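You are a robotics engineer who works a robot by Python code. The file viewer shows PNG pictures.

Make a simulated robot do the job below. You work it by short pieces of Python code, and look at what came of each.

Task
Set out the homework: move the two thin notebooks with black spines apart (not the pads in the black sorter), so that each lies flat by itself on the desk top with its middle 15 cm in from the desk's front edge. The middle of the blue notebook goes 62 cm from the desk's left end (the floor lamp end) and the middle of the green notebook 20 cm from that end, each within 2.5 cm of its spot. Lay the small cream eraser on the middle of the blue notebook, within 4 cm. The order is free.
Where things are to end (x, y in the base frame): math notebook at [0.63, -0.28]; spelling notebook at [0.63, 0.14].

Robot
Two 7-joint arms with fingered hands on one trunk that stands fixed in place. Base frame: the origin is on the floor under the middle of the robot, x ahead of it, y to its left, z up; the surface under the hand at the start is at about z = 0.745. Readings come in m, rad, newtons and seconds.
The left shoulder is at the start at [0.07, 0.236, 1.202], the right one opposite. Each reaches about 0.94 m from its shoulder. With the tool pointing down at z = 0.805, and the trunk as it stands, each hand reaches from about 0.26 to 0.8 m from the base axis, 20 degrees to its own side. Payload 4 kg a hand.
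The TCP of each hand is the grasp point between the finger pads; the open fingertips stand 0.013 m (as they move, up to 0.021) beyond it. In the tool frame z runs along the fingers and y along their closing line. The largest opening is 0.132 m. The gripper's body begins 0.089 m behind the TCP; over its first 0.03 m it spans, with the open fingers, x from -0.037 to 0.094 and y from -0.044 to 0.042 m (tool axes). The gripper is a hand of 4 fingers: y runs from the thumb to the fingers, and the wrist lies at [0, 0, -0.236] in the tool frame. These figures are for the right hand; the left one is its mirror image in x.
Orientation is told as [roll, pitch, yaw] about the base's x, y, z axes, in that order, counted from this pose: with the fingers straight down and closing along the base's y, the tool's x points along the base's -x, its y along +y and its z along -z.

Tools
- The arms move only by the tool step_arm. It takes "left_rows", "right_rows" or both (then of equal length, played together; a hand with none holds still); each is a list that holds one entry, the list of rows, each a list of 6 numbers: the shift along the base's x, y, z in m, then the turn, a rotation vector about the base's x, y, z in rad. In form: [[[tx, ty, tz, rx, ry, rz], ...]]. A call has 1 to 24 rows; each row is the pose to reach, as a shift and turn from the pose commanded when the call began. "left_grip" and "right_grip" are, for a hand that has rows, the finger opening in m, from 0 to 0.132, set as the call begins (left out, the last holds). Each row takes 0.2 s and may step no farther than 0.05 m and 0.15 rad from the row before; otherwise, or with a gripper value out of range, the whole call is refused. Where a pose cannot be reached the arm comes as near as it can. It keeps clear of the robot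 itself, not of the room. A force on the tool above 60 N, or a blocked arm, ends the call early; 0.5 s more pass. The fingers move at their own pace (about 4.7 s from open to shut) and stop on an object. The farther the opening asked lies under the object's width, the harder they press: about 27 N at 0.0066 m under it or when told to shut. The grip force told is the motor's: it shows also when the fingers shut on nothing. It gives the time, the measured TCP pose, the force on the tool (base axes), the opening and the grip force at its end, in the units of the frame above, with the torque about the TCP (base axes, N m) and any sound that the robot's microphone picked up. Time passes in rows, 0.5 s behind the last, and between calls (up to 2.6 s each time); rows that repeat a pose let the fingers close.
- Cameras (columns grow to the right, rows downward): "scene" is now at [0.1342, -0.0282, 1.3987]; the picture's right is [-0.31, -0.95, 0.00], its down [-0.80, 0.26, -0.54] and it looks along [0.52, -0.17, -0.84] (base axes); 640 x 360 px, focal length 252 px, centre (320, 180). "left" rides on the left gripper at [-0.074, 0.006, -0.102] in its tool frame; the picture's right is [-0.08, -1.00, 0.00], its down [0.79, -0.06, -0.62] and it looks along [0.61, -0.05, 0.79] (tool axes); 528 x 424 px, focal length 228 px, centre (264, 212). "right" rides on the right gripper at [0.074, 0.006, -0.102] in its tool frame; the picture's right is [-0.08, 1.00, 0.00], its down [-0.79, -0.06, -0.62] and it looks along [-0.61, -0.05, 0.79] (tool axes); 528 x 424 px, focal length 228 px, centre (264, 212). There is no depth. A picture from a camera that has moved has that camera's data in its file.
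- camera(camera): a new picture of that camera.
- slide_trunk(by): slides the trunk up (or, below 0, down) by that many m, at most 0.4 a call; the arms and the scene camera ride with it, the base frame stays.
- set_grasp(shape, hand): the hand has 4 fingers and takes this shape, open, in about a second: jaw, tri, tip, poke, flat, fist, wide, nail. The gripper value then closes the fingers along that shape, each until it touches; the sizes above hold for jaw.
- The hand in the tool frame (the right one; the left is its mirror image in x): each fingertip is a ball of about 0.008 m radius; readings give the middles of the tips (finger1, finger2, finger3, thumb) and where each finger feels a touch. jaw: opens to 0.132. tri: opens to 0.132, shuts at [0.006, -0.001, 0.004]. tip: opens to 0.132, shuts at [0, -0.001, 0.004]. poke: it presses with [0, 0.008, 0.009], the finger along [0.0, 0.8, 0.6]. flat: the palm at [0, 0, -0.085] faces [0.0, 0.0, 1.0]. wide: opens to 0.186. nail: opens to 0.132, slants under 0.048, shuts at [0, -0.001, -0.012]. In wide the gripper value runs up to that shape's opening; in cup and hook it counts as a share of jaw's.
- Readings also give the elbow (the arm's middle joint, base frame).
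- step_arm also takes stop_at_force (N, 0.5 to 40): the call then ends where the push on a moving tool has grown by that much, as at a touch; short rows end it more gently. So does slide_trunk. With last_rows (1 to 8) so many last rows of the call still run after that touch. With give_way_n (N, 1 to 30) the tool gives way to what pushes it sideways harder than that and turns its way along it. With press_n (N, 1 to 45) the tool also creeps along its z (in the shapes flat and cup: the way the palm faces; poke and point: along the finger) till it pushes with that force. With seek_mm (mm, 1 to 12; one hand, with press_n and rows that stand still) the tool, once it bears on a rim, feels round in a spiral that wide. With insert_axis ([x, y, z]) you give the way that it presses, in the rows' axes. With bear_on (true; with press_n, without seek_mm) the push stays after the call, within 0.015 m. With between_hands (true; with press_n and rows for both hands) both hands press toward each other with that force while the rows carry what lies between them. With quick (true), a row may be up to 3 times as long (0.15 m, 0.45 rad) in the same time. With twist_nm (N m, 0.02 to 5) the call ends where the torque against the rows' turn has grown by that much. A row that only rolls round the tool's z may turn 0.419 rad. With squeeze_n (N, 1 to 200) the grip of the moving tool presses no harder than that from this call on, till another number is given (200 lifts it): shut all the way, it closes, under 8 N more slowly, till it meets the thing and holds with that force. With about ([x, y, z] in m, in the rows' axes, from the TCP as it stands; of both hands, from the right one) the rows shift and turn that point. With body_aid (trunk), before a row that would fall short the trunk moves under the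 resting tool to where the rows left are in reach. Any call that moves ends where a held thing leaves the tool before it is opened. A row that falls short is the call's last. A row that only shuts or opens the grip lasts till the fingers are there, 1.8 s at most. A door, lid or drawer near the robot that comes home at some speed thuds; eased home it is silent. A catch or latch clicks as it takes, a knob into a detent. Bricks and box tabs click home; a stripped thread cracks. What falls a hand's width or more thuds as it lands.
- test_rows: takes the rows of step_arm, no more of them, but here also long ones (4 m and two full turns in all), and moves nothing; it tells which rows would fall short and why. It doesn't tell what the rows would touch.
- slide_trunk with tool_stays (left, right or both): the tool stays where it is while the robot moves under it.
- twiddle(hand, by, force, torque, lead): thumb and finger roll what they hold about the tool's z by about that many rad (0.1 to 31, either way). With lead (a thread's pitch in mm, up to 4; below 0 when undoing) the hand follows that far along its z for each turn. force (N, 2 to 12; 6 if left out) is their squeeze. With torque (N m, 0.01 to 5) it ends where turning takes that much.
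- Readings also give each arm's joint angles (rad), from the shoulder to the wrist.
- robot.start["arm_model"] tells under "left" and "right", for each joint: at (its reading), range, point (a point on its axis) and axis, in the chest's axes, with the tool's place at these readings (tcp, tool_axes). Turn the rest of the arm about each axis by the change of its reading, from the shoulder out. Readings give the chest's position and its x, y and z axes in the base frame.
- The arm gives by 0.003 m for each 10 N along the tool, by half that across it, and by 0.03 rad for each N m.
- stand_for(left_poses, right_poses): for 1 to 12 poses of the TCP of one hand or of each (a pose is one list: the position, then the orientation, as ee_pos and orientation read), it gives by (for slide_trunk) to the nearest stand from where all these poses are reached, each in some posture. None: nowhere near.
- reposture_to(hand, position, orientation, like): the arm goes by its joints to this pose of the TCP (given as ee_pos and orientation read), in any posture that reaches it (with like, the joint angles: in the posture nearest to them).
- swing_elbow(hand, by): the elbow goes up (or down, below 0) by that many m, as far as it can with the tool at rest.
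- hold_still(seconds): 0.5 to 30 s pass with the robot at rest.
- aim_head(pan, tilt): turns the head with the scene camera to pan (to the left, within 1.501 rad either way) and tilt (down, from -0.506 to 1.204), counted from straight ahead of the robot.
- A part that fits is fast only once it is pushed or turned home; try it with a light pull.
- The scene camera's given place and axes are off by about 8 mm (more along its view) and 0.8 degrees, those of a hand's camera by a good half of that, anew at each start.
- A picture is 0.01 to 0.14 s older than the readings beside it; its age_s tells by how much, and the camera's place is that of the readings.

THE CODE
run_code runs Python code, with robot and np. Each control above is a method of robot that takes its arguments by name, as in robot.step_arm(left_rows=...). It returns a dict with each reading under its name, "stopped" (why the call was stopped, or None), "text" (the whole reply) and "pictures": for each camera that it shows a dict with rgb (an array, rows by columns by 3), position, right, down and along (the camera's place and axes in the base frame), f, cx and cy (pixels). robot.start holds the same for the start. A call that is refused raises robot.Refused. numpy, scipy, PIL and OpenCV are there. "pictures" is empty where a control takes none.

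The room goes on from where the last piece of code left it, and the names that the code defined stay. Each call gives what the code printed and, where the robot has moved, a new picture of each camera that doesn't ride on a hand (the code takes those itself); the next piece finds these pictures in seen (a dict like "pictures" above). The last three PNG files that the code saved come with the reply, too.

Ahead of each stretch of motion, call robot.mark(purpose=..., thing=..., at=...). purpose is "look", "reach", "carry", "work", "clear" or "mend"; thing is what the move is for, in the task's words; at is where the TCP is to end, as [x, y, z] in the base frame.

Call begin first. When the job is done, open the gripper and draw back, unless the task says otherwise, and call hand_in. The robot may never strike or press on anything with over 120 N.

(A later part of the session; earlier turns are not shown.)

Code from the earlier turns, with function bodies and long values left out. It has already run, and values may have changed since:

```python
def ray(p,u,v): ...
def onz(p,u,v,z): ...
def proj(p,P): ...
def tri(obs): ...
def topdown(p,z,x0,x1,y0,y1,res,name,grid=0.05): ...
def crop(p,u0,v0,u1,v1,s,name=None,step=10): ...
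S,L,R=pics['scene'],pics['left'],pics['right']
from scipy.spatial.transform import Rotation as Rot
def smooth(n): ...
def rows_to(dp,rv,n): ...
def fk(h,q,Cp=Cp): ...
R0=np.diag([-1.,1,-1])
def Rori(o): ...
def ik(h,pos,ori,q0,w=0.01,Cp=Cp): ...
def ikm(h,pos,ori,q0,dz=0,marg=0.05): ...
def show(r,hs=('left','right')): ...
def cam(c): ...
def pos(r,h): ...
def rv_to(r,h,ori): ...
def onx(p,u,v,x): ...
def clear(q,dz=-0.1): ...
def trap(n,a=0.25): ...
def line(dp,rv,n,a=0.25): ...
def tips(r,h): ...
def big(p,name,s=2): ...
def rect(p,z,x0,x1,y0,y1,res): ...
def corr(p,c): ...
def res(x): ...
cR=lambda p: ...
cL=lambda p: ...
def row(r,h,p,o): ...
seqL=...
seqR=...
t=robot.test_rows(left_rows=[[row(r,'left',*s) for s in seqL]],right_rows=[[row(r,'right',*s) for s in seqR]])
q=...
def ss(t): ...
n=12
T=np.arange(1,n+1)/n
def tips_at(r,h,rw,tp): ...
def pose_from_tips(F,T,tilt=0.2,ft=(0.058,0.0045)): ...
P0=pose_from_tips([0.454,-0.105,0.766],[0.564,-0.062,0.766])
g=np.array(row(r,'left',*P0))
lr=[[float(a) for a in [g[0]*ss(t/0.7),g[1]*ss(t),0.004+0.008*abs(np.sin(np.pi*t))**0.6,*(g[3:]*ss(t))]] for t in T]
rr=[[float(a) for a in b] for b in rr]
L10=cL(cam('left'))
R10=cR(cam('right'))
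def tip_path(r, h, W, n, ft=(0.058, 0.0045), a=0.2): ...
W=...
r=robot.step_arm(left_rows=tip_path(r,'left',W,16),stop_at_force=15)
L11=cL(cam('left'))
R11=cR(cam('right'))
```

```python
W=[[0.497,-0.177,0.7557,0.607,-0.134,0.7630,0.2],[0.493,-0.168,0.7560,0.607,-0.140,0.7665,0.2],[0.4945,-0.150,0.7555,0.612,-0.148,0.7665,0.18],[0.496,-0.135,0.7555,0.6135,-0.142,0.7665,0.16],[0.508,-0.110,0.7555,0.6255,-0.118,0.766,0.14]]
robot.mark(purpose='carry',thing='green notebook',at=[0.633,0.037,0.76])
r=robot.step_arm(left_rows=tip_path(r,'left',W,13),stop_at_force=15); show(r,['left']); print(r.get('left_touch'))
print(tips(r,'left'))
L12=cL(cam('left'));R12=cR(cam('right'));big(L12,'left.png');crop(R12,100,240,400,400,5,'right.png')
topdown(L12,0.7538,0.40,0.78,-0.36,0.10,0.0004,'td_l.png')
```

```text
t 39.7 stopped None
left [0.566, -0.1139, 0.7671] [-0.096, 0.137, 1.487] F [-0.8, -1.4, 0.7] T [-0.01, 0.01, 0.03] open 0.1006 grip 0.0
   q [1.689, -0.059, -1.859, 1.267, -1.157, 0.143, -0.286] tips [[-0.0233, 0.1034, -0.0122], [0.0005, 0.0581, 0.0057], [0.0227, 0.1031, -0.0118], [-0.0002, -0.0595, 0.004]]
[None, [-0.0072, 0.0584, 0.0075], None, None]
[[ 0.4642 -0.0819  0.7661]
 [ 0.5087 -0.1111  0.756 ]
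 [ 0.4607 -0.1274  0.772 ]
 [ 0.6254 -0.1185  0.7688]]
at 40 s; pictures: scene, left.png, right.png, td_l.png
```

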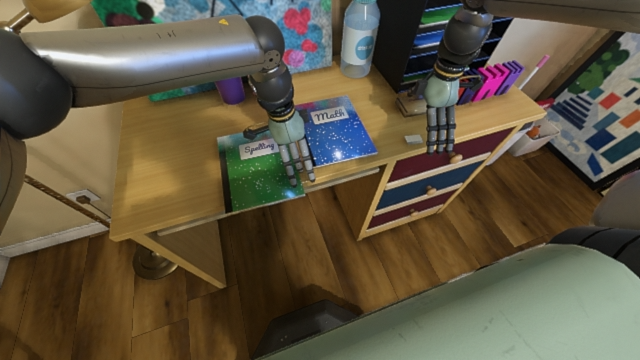

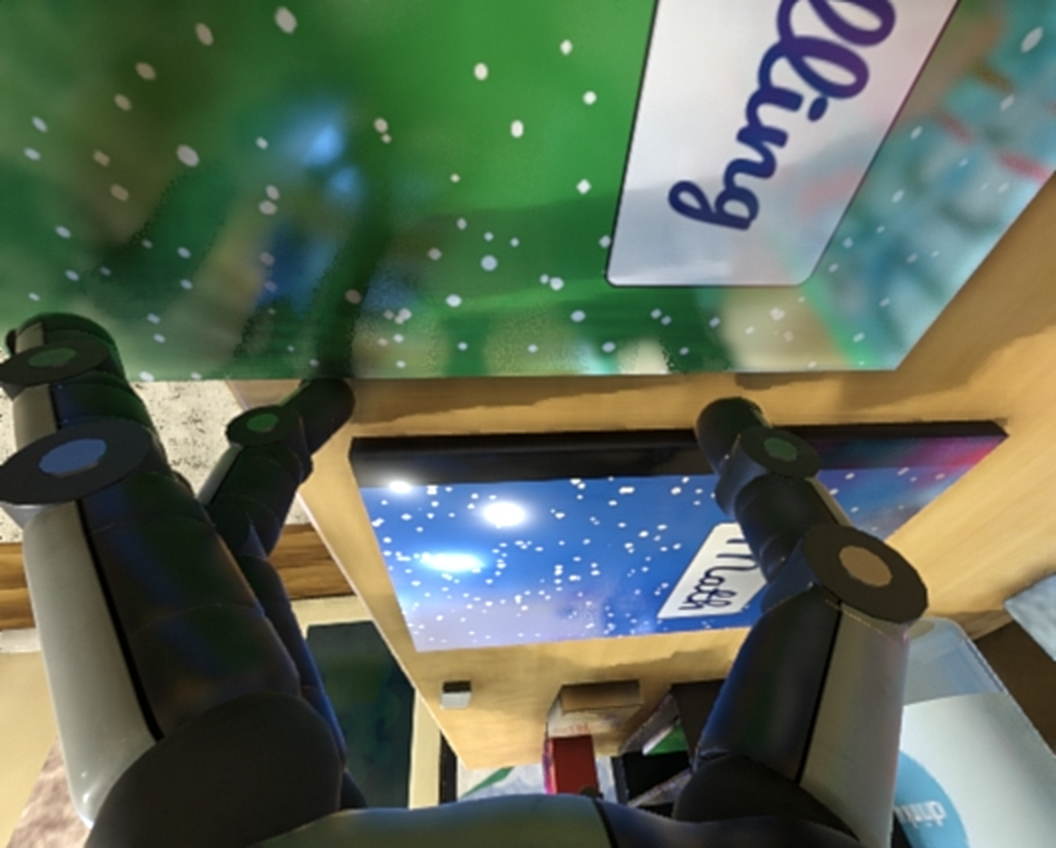

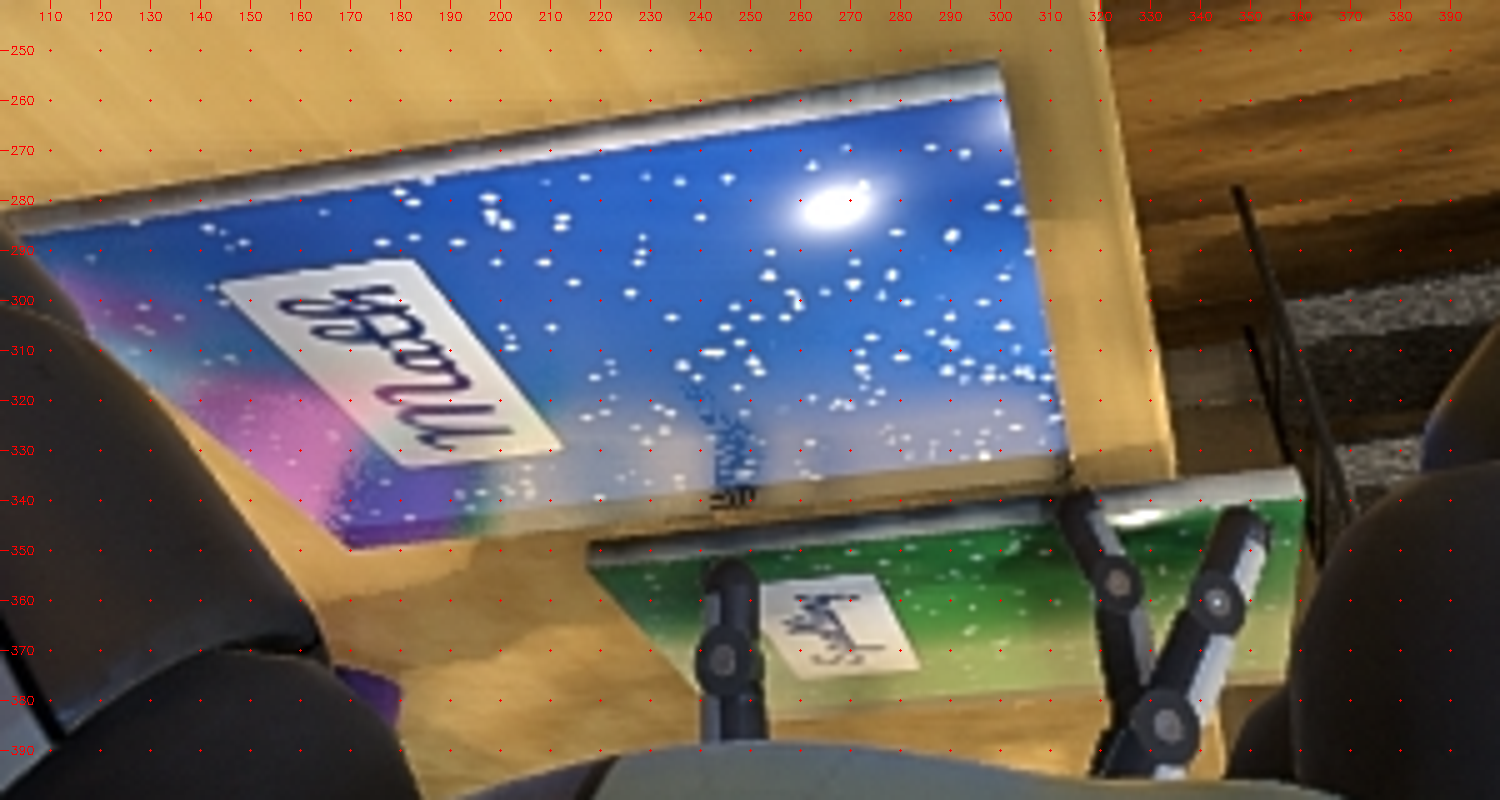

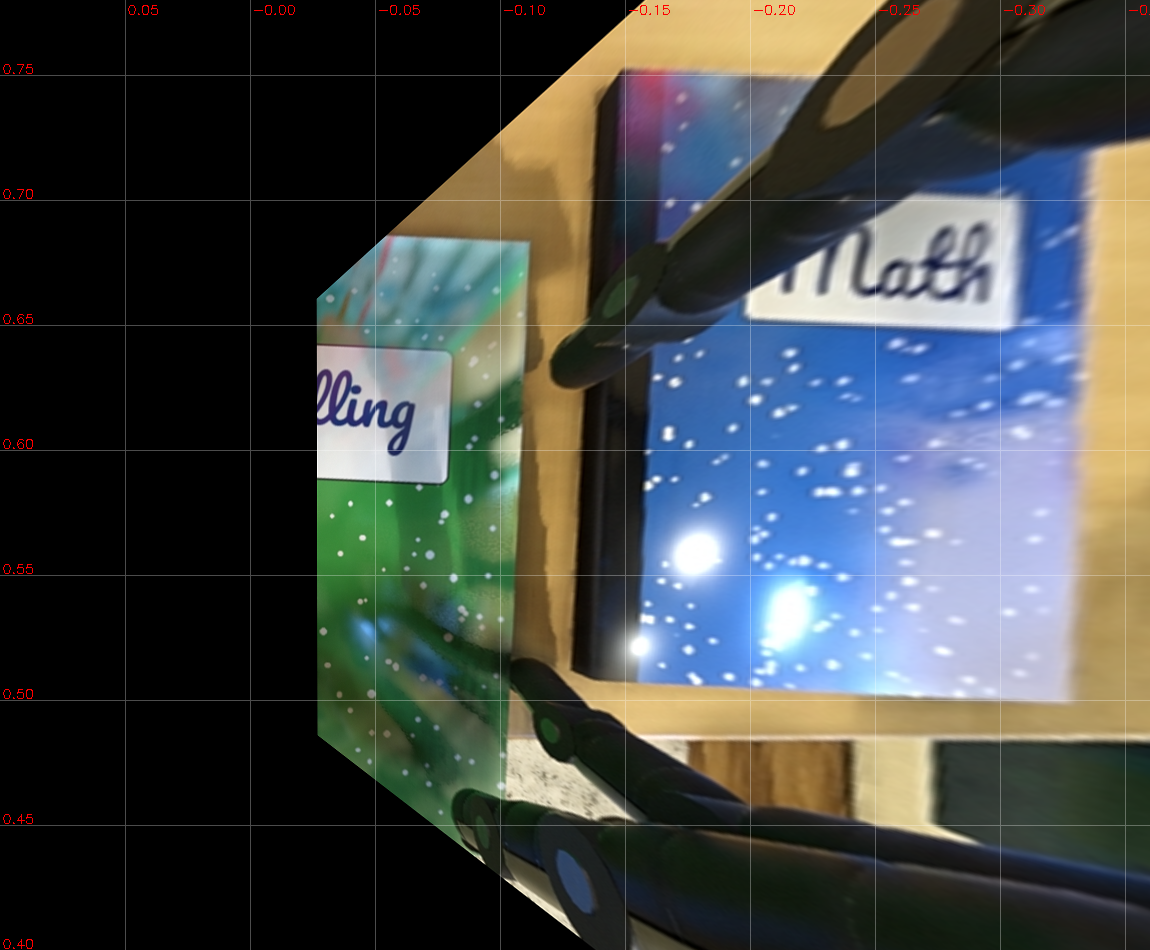

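```python
W=[[0.5087,-0.1111,0.757,0.6254,-0.1185,0.768,0.137],[0.5097,-0.1095,0.7565,0.6265,-0.122,0.763,0.135],[0.5115,-0.106,0.756,0.629,-0.118,0.7558,0.13],[0.522,-0.084,0.7558,0.640,-0.086,0.7556,0.12],[0.535,-0.055,0.7558,0.653,-0.055,0.7556,0.1],[0.5785,0.0385,0.7558,0.6965,0.0385,0.7556,0.05]]
rows=tip_path(r,'left',W,24)
q,e=ikm('left',*pose_from_tips(W[-1][:3],W[-1][3:6],0.05),np.array(r['left_joint angles']),-0.1); print(clear(q))
robot.mark(purpose='carry',thing='green notebook',at=[0.636,0.039,0.76])
r=robot.step_arm(left_rows=rows,stop_at_force=15); show(r,['left']); print(r.get('left_touch'))
print(tips(r,'left'))
L13=cL(cam('left'));R13=cR(cam('right'));S13=cam('scene');big(L13,'left.png')
topdown(L13,0.7538,0.40,0.80,-0.36,0.20,0.0004,'td_l.png')
topdown(S13,0.754,0.35,0.98,-0.85,0.42,0.0008,'td_s.png')
```

```text
(np.float64(0.12131340028880722), array([0.426 , 0.2379, 1.141 ]), array([0.615 , 0.0408, 1.071 ]))
t 48.1 stopped None
left [0.6356, 0.0399, 0.7605] [0.002, 0.056, 1.574] F [-0.6, -1.8, 0.9] T [0.01, 0.02, 0.06] open 0.1007 grip 0.1
   q [1.702, 0.106, -1.969, 1.087, -1.232, 0.318, -0.555] tips [[-0.0233, 0.1034, -0.0122], [0.0008, 0.0575, 0.0062], [0.0227, 0.1031, -0.0118], [0.0002, -0.0608, 0.0033]]
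[None, [-0.007, 0.0577, 0.0074], None, None]
[[0.5321 0.0635 0.7716]
 [0.5781 0.0386 0.7545]
 [0.5326 0.0176 0.7738]
 [0.6964 0.0397 0.7571]]
at 48 s; pictures: scene, left.png, td_l.png, td_s.png
```

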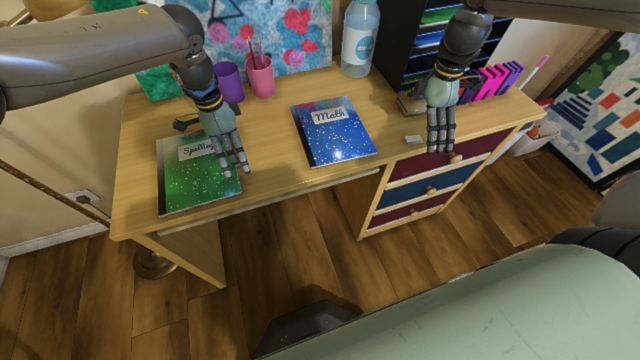

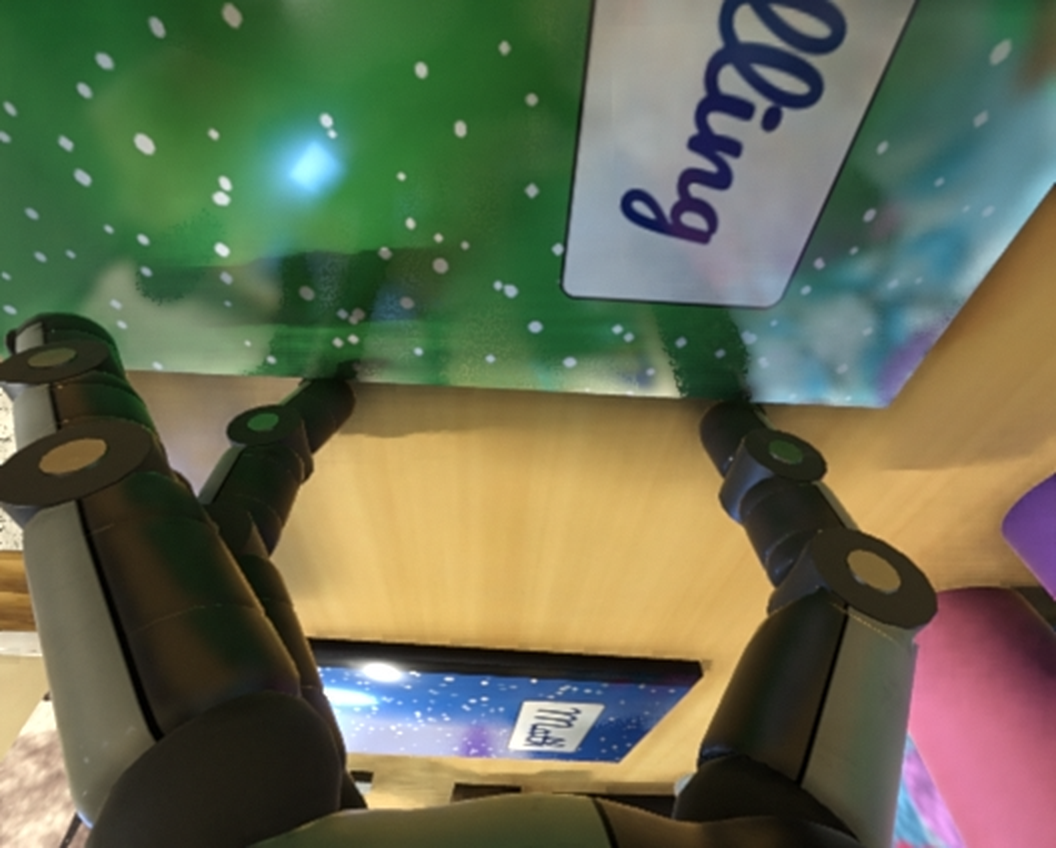

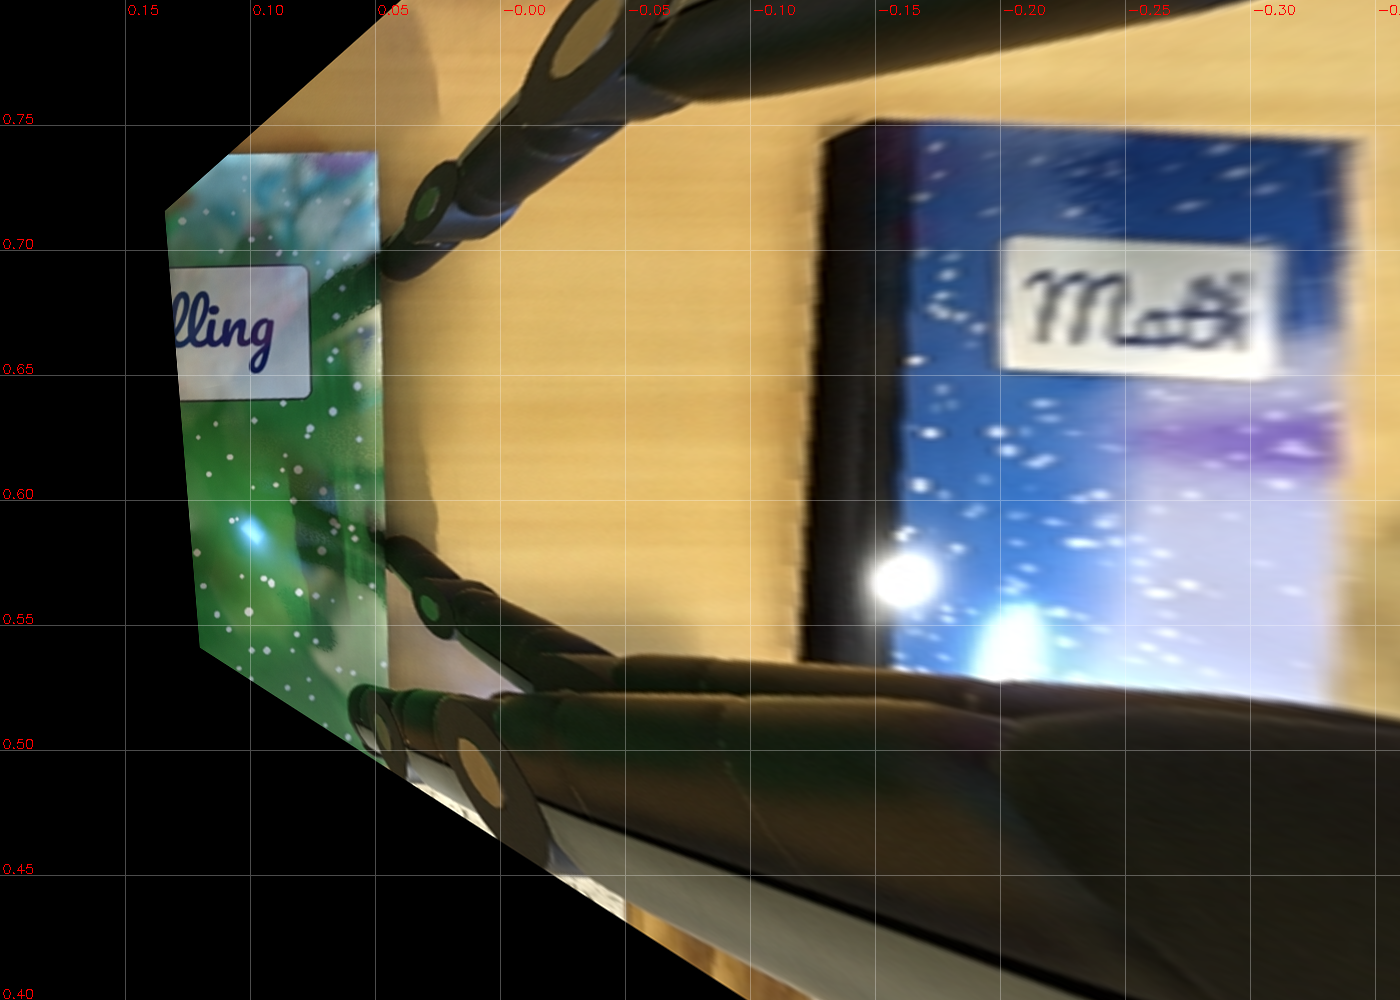

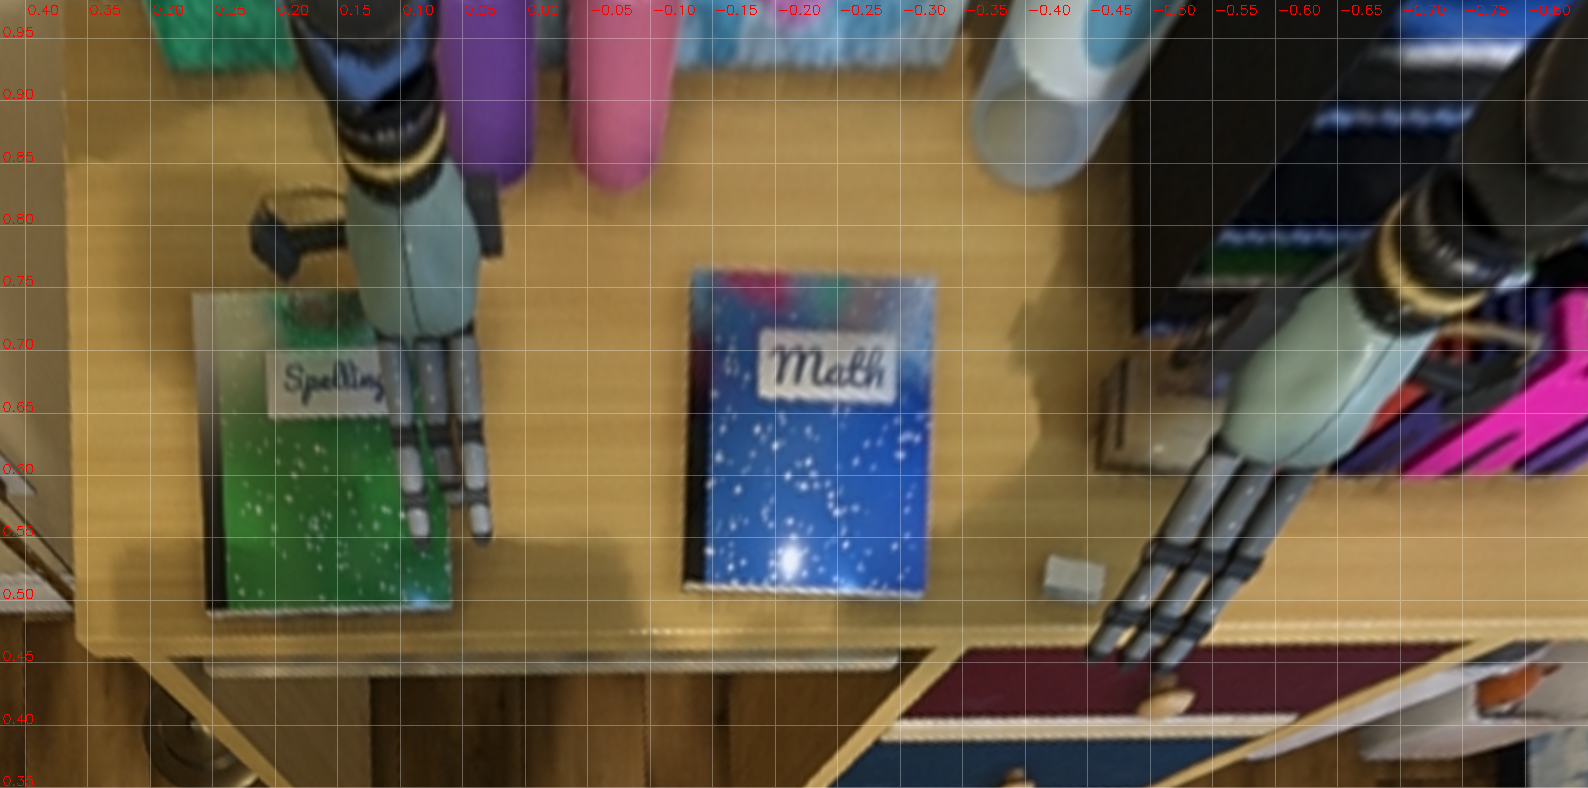

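```python
W=[[0.578,0.039,0.756,0.696,0.0395,0.756,0.056],[0.576,0.02,0.762,0.694,0.02,0.762,0.08],[0.556,-0.095,0.762,0.674,-0.098,0.762,0.25],[0.553,-0.122,0.7568,0.671,-0.126,0.7568,0.28],[0.554,-0.150,0.7568,0.672,-0.152,0.7568,0.3],[0.556,-0.177,0.7568,0.674,-0.177,0.7568,0.3]]
t=robot.test_rows(left_rows=tip_path(r,'left',W,20)); print(t['text'])
q=np.array(r['left_joint angles'])
for w in W:
    q,e=ikm('left',*pose_from_tips(w[:3],w[3:6],w[6]),q,-0.1); print(q.round(2),round(e,4),clear(q)[0])
print('eraser',[tri([(cR(R),*a),(R10,*b)]) for a,b in [((174.5,75.7),(273.5,133.5)),((205,79),(277,188.5)),((176.5,93),(241,137))]])
crop(R10,225,105,295,200,10,'a.png')
```

```text
every row is in reach
left fingertips at the last pose, as now bent (base frame): [[0.512, -0.15, 0.765], [0.557, -0.178, 0.755], [0.512, -0.194, 0.779], [0.675, -0.178, 0.757]]
[ 1.7   0.11 -1.97  1.1  -1.23  0.32 -0.55] 0.0 0.11949484566162137
[ 1.7   0.09 -1.95  1.09 -1.23  0.33 -0.54] 0.0 0.1274950896759188
[ 1.64 -0.03 -1.86  1.04 -1.13  0.33 -0.46] 0.0 0.18134452138201274
[ 1.62 -0.08 -1.85  0.98 -1.1   0.33 -0.46] 0.0 0.1948331048921303
[ 1.61 -0.15 -1.86  0.9  -1.09  0.35 -0.45] 0.0 0.21036487229864387
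[ 1.61 -0.25 -1.89  0.77 -1.08  0.4  -0.44] 0.0 0.23278954235175672
eraser [(array([ 0.4936, -0.4658,  0.7636]), [array([0.6, 1.7]), array([ 3.1, -1.2])]), (array([ 0.501 , -0.4238,  0.7633]), [array([0.4, 1.7]), array([ 2.6, -0.9])]), (array([ 0.5148, -0.4697,  0.7654]), [array([0.3, 1.2]), array([ 2.4, -0.7])])]
at 48 s; pictures: scene, a.png
```

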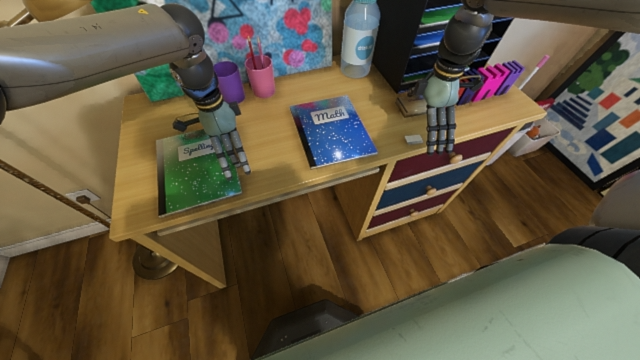

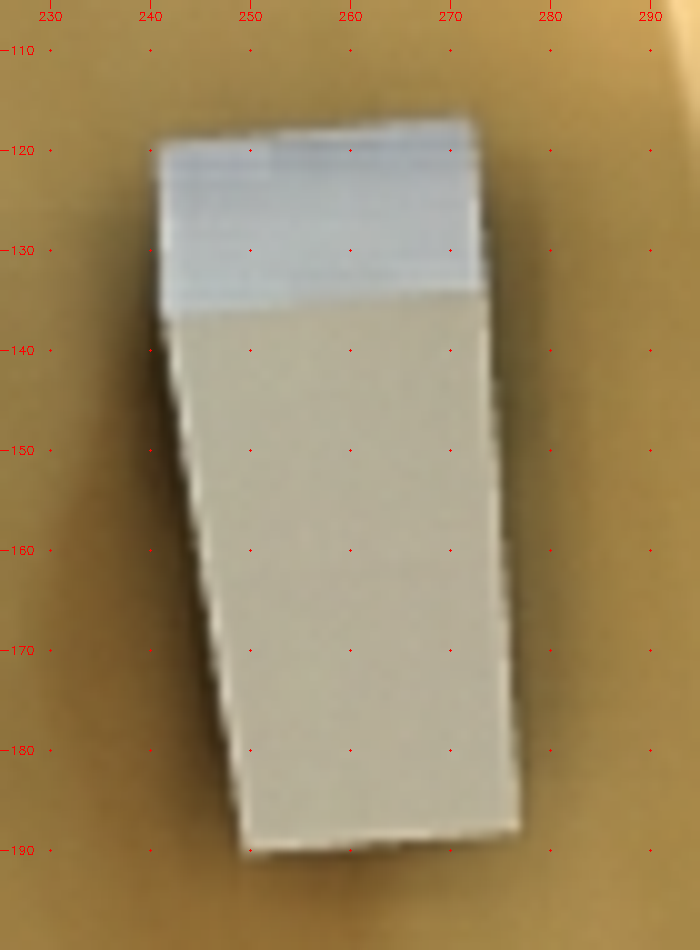

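```python
W=[[0.578,0.039,0.756,0.696,0.0395,0.756,0.056],[0.575,0.02,0.762,0.693,0.02,0.762,0.08],[0.550,-0.095,0.762,0.668,-0.098,0.762,0.24],[0.545,-0.120,0.7575,0.663,-0.124,0.7575,0.27]]
robot.mark(purpose='reach',thing='blue notebook',at=[0.603,-0.121,0.762])
r=robot.step_arm(left_rows=tip_path(r,'left',W,10,a=0.3)); show(r,['left']); print(tips(r,'left'))
W=[W[-1],[0.545,-0.130,0.7562,0.663,-0.134,0.7558,0.27],[0.548,-0.177,0.7562,0.666,-0.1775,0.7558,0.29]]
robot.mark(purpose='carry',thing='blue notebook',at=[0.606,-0.176,0.760])
r=robot.step_arm(left_rows=tip_path(r,'left',W,11),stop_at_force=15); show(r,['left']); print(r.get('left_touch'),tips(r,'left'))
L14=cL(cam('left'));R14=cR(cam('right'));big(R14,'right.png')
topdown(L14,0.7538,0.40,0.80,-0.50,0.0,0.0004,'td_l.png')
topdown(R14,0.7538,0.40,0.80,-0.55,0.3,0.0006,'td_r.png')
```

```text
t 50.6 stopped None
left [0.6038, -0.1208, 0.7608] [-0.001, 0.267, 1.532] F [0.7, -0.1, 0.0] T [0.0, -0.02, 0.02] open 0.1009 grip 0.2
   q [1.63, -0.077, -1.861, 1.014, -1.098, 0.321, -0.44] tips [[-0.0233, 0.1034, -0.0122], [0.0008, 0.0575, 0.0062], [0.0227, 0.1031, -0.0118], [0.0002, -0.0608, 0.0033]]
[[ 0.5015 -0.0911  0.7663]
 [ 0.5463 -0.121   0.755 ]
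 [ 0.5    -0.1356  0.7781]
 [ 0.6645 -0.1242  0.7577]]
t 53.6 stopped None
left [0.6065, -0.1764, 0.7613] [0.007, 0.29, 1.569] F [-0.5, 0.8, 1.0] T [0.0, -0.03, 0.02] open 0.1012 grip 0.0
   q [1.611, -0.255, -1.887, 0.784, -1.089, 0.389, -0.429] tips [[-0.0233, 0.1034, -0.0122], [0.0008, 0.0575, 0.0062], [0.0227, 0.1031, -0.0118], [0.0004, -0.0601, 0.0038]]
[None, [0.0055, 0.0586, 0.0103], None, [0.0077, -0.0601, 0.0089]] [[ 0.5032 -0.1502  0.767 ]
 [ 0.549  -0.1787  0.756 ]
 [ 0.5035 -0.1944  0.7798]
 [ 0.6666 -0.1781  0.7574]]
at 54 s; pictures: scene, right.png, td_l.png, td_r.png
```

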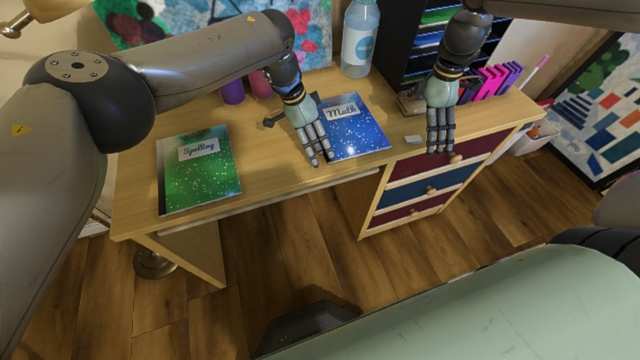

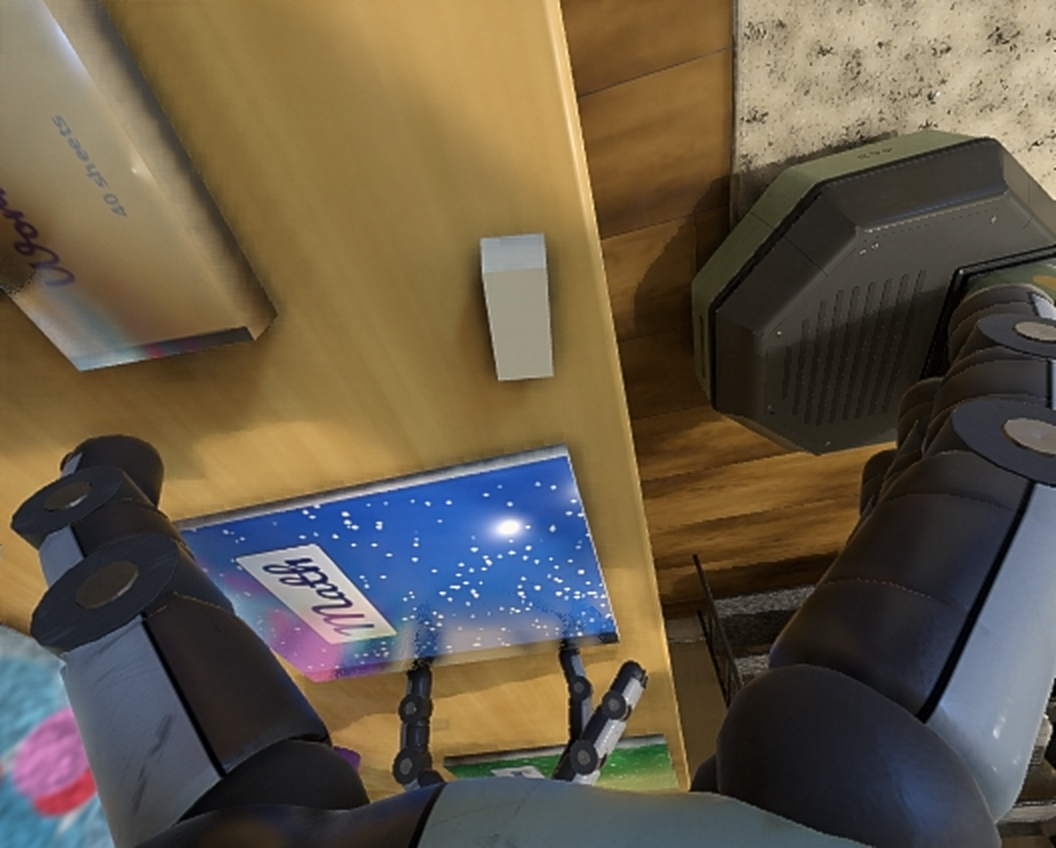

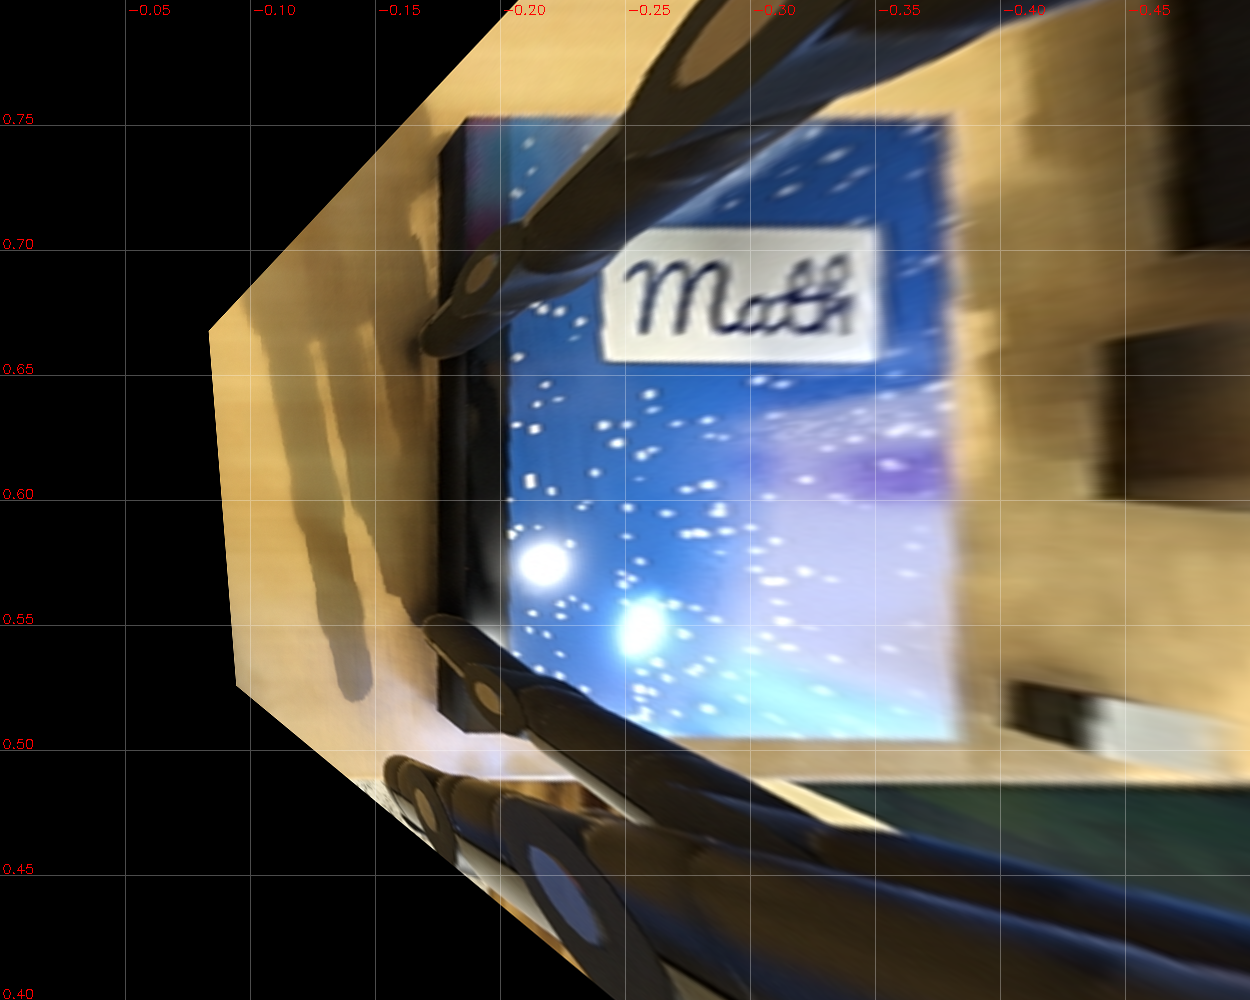

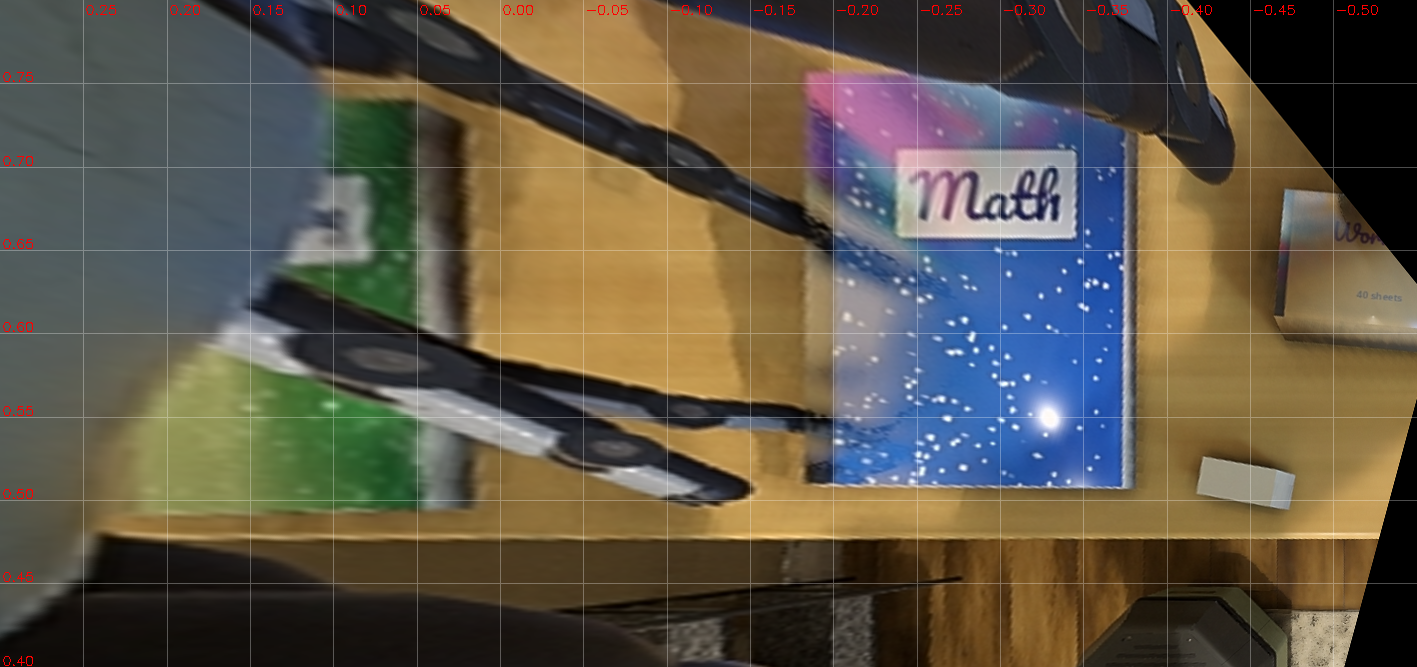

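```python
print('bottom',[onz(R10,u,v,0.745) for u,v in [(240.5,119),(272.5,116.8)]])
for z in (0.757,0.759,0.761):
    E=np.array([onz(R10,u,v,z) for u,v in [(241,137),(273.7,134),(277,188),(249.2,190.5)]]); print(z,E,E.mean(0))
robot.mark(purpose='clear',thing='blue notebook',at=[0.52,0.02,0.89])
d=np.array([0.52,0.02,0.89])-pos(r,'left')
r=robot.step_arm(left_rows=line(d,[0,0,0],10,0.35),left_grip=0.132); show(r,['left'])
robot.mark(purpose='reach',thing='eraser',at=[0.509,-0.445,0.75])
r=robot.set_grasp(shape='nail',hand='right'); show(r,['right'])
R15=cR(cam('right')); big(R15,'right.png')
```

```text
bottom [array([ 0.5165, -0.475 ,  0.745 ]), array([ 0.4945, -0.4705,  0.745 ])]
0.757 [[ 0.518  -0.4668  0.757 ]
 [ 0.496  -0.4629  0.757 ]
 [ 0.5037 -0.4199  0.757 ]
 [ 0.5258 -0.4235  0.757 ]] [ 0.5109 -0.4433  0.757 ]
0.759 [[ 0.5177 -0.4674  0.759 ]
 [ 0.4959 -0.4636  0.759 ]
 [ 0.5035 -0.4212  0.759 ]
 [ 0.5253 -0.4248  0.759 ]] [ 0.5106 -0.4442  0.759 ]
0.761 [[ 0.5173 -0.4681  0.761 ]
 [ 0.4958 -0.4643  0.761 ]
 [ 0.5033 -0.4225  0.761 ]
 [ 0.5248 -0.426   0.761 ]] [ 0.5103 -0.4452  0.761 ]
t 56.1 stopped None
left [0.5215, 0.0189, 0.8898] [0.007, 0.29, 1.569] F [-0.4, 0.7, 0.3] T [0.05, -0.01, 0.02] open 0.1317 grip 0.1
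   q [1.868, 0.471, -1.709, 1.78, -1.216, 0.325, -0.19] tips [[-0.0233, 0.1034, -0.0122], [0.0003, 0.0737, 0.0051], [0.0227, 0.1031, -0.0118], [-0.0002, -0.0762, 0.004]]
t 57.0 stopped None
right [0.508, -0.4471, 0.8094] [0.004, -0.006, 1.384] F [-0.3, 0.2, -0.4] T [-0.04, 0.02, -0.02] open 0.132 grip 0.0
   q [2.107, 1.098, -2.262, 1.688, -1.333, 0.209, -0.85] tips [[0.0228, 0.103, -0.0135], [0.0001, 0.0745, 0.0052], [-0.0231, 0.1033, -0.0121], [-0.0005, -0.0784, 0.0032]]
at 57 s; pictures: scene, right.png
```

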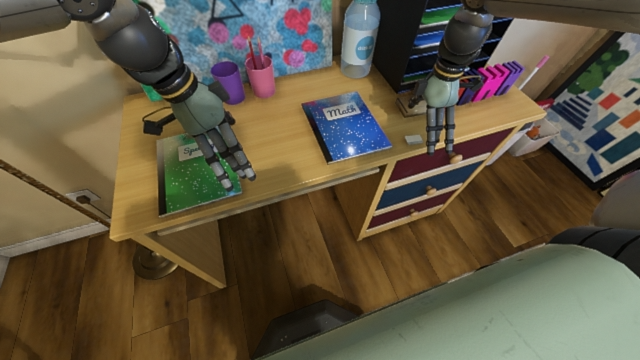

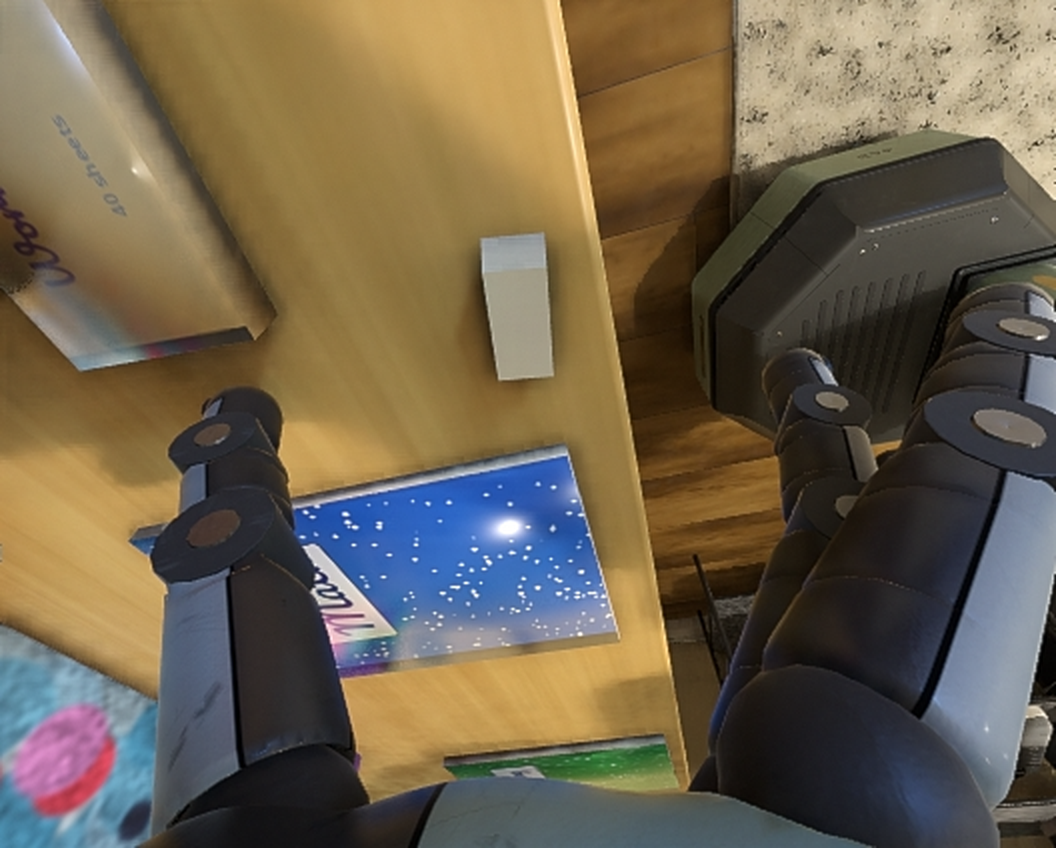

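```python
robot.mark(purpose='reach',thing='eraser',at=[0.509,-0.447,0.749])
r=robot.step_arm(right_rows=line(np.array([0.509,-0.447,0.770])-pos(r,'right'),rv_to(r,'right',[0,0,1.395]),16),right_grip=0.034); show(r,['right'])
print(tips(r,'right'))
R16=cR(cam('right')); big(R16,'right.png')
L16=cL(cam('left')); uv=proj(L16,[0.51,-0.447,0.77]).astype(int); crop(L16,uv[0]-60,uv[1]-40,uv[0]+60,uv[1]+60,8,'a.png')
```

```text
t 62.6 stopped None
right [0.5112, -0.4478, 0.7711] [0.001, 0.003, 1.392] F [0.0, -0.2, 1.1] T [-0.01, -0.01, 0.0] open 0.0347 grip 0.1
   q [2.042, 1.079, -2.306, 1.681, -1.232, 0.173, -0.84] tips [[0.0228, 0.103, -0.0135], [0.0005, 0.025, -0.0107], [-0.0229, 0.1001, -0.0095], [0.0004, -0.0272, -0.012]]
[[ 0.4058 -0.4519  0.7848]
 [ 0.4865 -0.4438  0.7818]
 [ 0.4168 -0.4074  0.7806]
 [ 0.5379 -0.453   0.7831]]
at 63 s; pictures: scene, right.png, a.png
```

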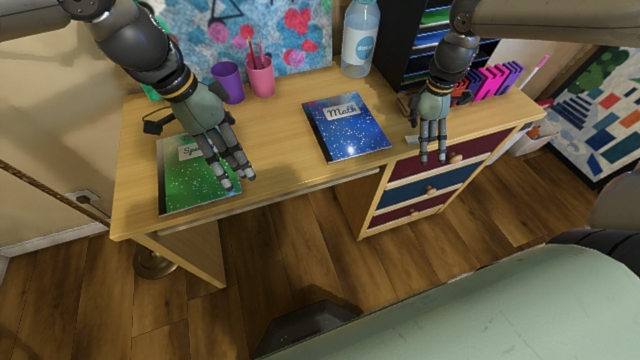

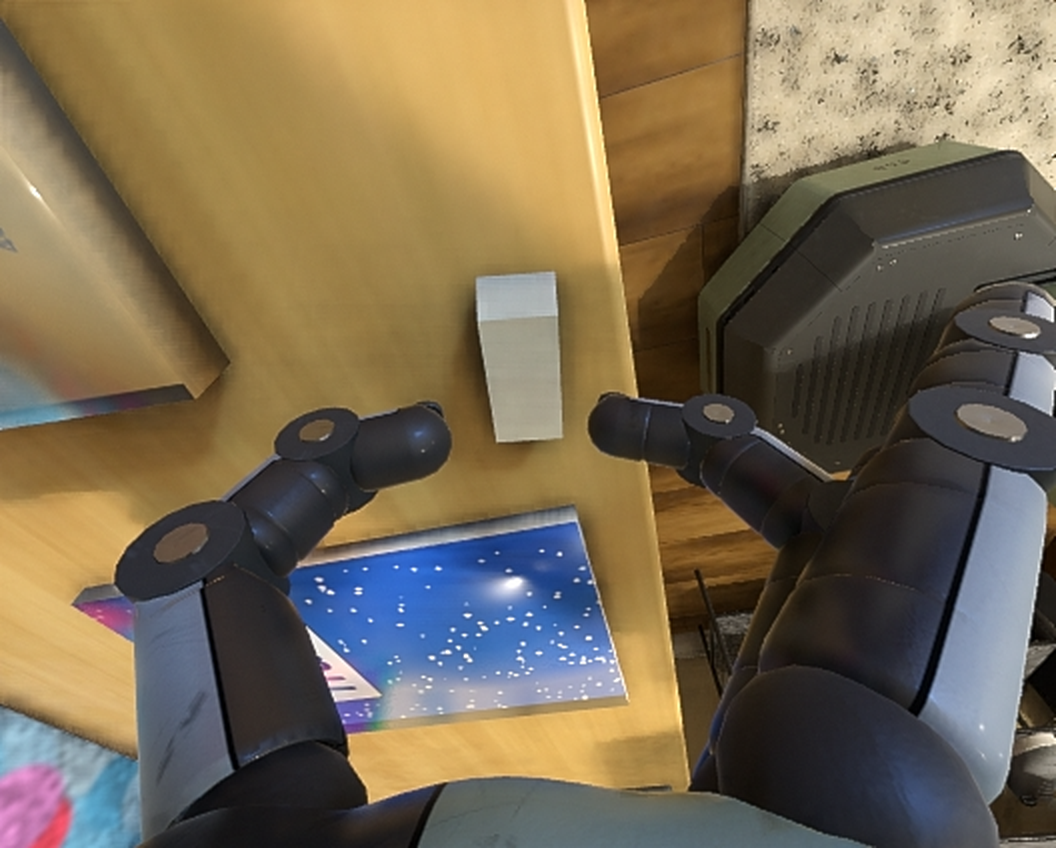

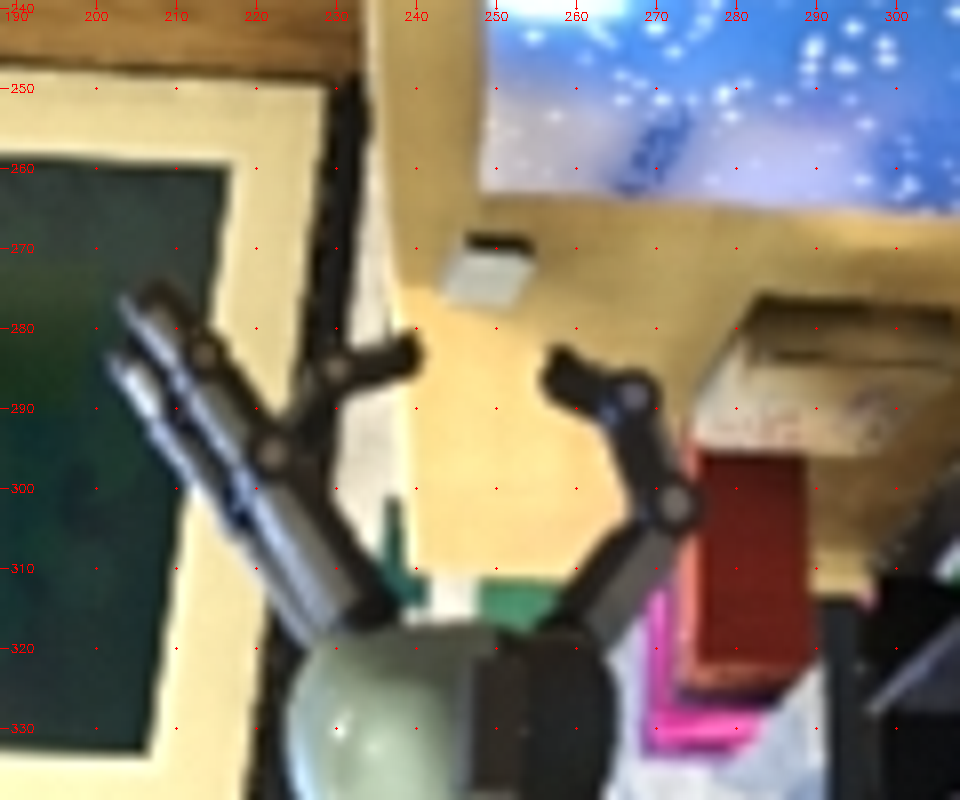

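```python
pr=[((241,137),(238.5,160.5)),((273.7,134),(279.5,157.5)),((277,188),(281.7,218.7)),((249.2,190.5),(248,221.3)),((240.5,119),(237.7,138.5)),((272.5,116.8),(277.7,135.5))]
for a,b in pr: print(tri([(R15,*a),(R16,*b)]))
E=np.array([onz(R16,*b,0.757) for a,b in pr[:4]]); print(E.mean(0))
mid=tips(r,'right')[[1,3]].mean(0); d=E.mean(0)+[0,-0.002,0]-mid; print(d)
assert np.linalg.norm(d[:2])<0.008
rows=[[d[0]*min(1,(i+1)/2),d[1]*min(1,(i+1)/2),z,0,0,0] for i,z in enumerate([-0.003,-0.007,-0.009]+[-0.009]*5)]
r=robot.step_arm(right_rows=[rows],press_n=3); show(r,['right']); print(r.get('right_touch'),tips(r,'right'))
R17=cR(cam('right')); big(R17,'right.png')
```

```text
(array([ 0.517 , -0.4685,  0.7625]), [array([-0.1,  0. ]), array([0.1, 0. ])])
(array([ 0.4958, -0.4646,  0.7623]), [array([-0.1,  0.1]), array([ 0.2, -0. ])])
(array([ 0.5034, -0.422 ,  0.7605]), [array([-0.2,  0. ]), array([ 0.2, -0. ])])
(array([ 0.5248, -0.4263,  0.7616]), [array([-0.2,  0. ]), array([0.2, 0. ])])
(array([ 0.5141, -0.4788,  0.7598]), [array([-0.2, -0. ]), array([0.2, 0.1])])
(array([ 0.4944, -0.4721,  0.7511]), [array([-0.3,  0.1]), array([ 0.3, -0.1])])
[ 0.5112 -0.4425  0.757 ]
[-0.001   0.0039 -0.0255]
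t 64.4 stopped None
right [0.5094, -0.4436, 0.7541] [0.001, 0.003, 1.392] F [0.2, -0.5, 0.0] T [0.01, 0.01, 0.0] open 0.0347 grip 0.0
   q [1.998, 1.073, -2.306, 1.679, -1.196, 0.152, -0.831] tips [[0.0228, 0.103, -0.0135], [0.0005, 0.025, -0.0107], [-0.0229, 0.1001, -0.0095], [0.0004, -0.0272, -0.012]]
None [[ 0.404  -0.4477  0.7678]
 [ 0.4847 -0.4396  0.7648]
 [ 0.415  -0.4032  0.7636]
 [ 0.5361 -0.4488  0.7661]]
at 64 s; pictures: scene, right.png
```

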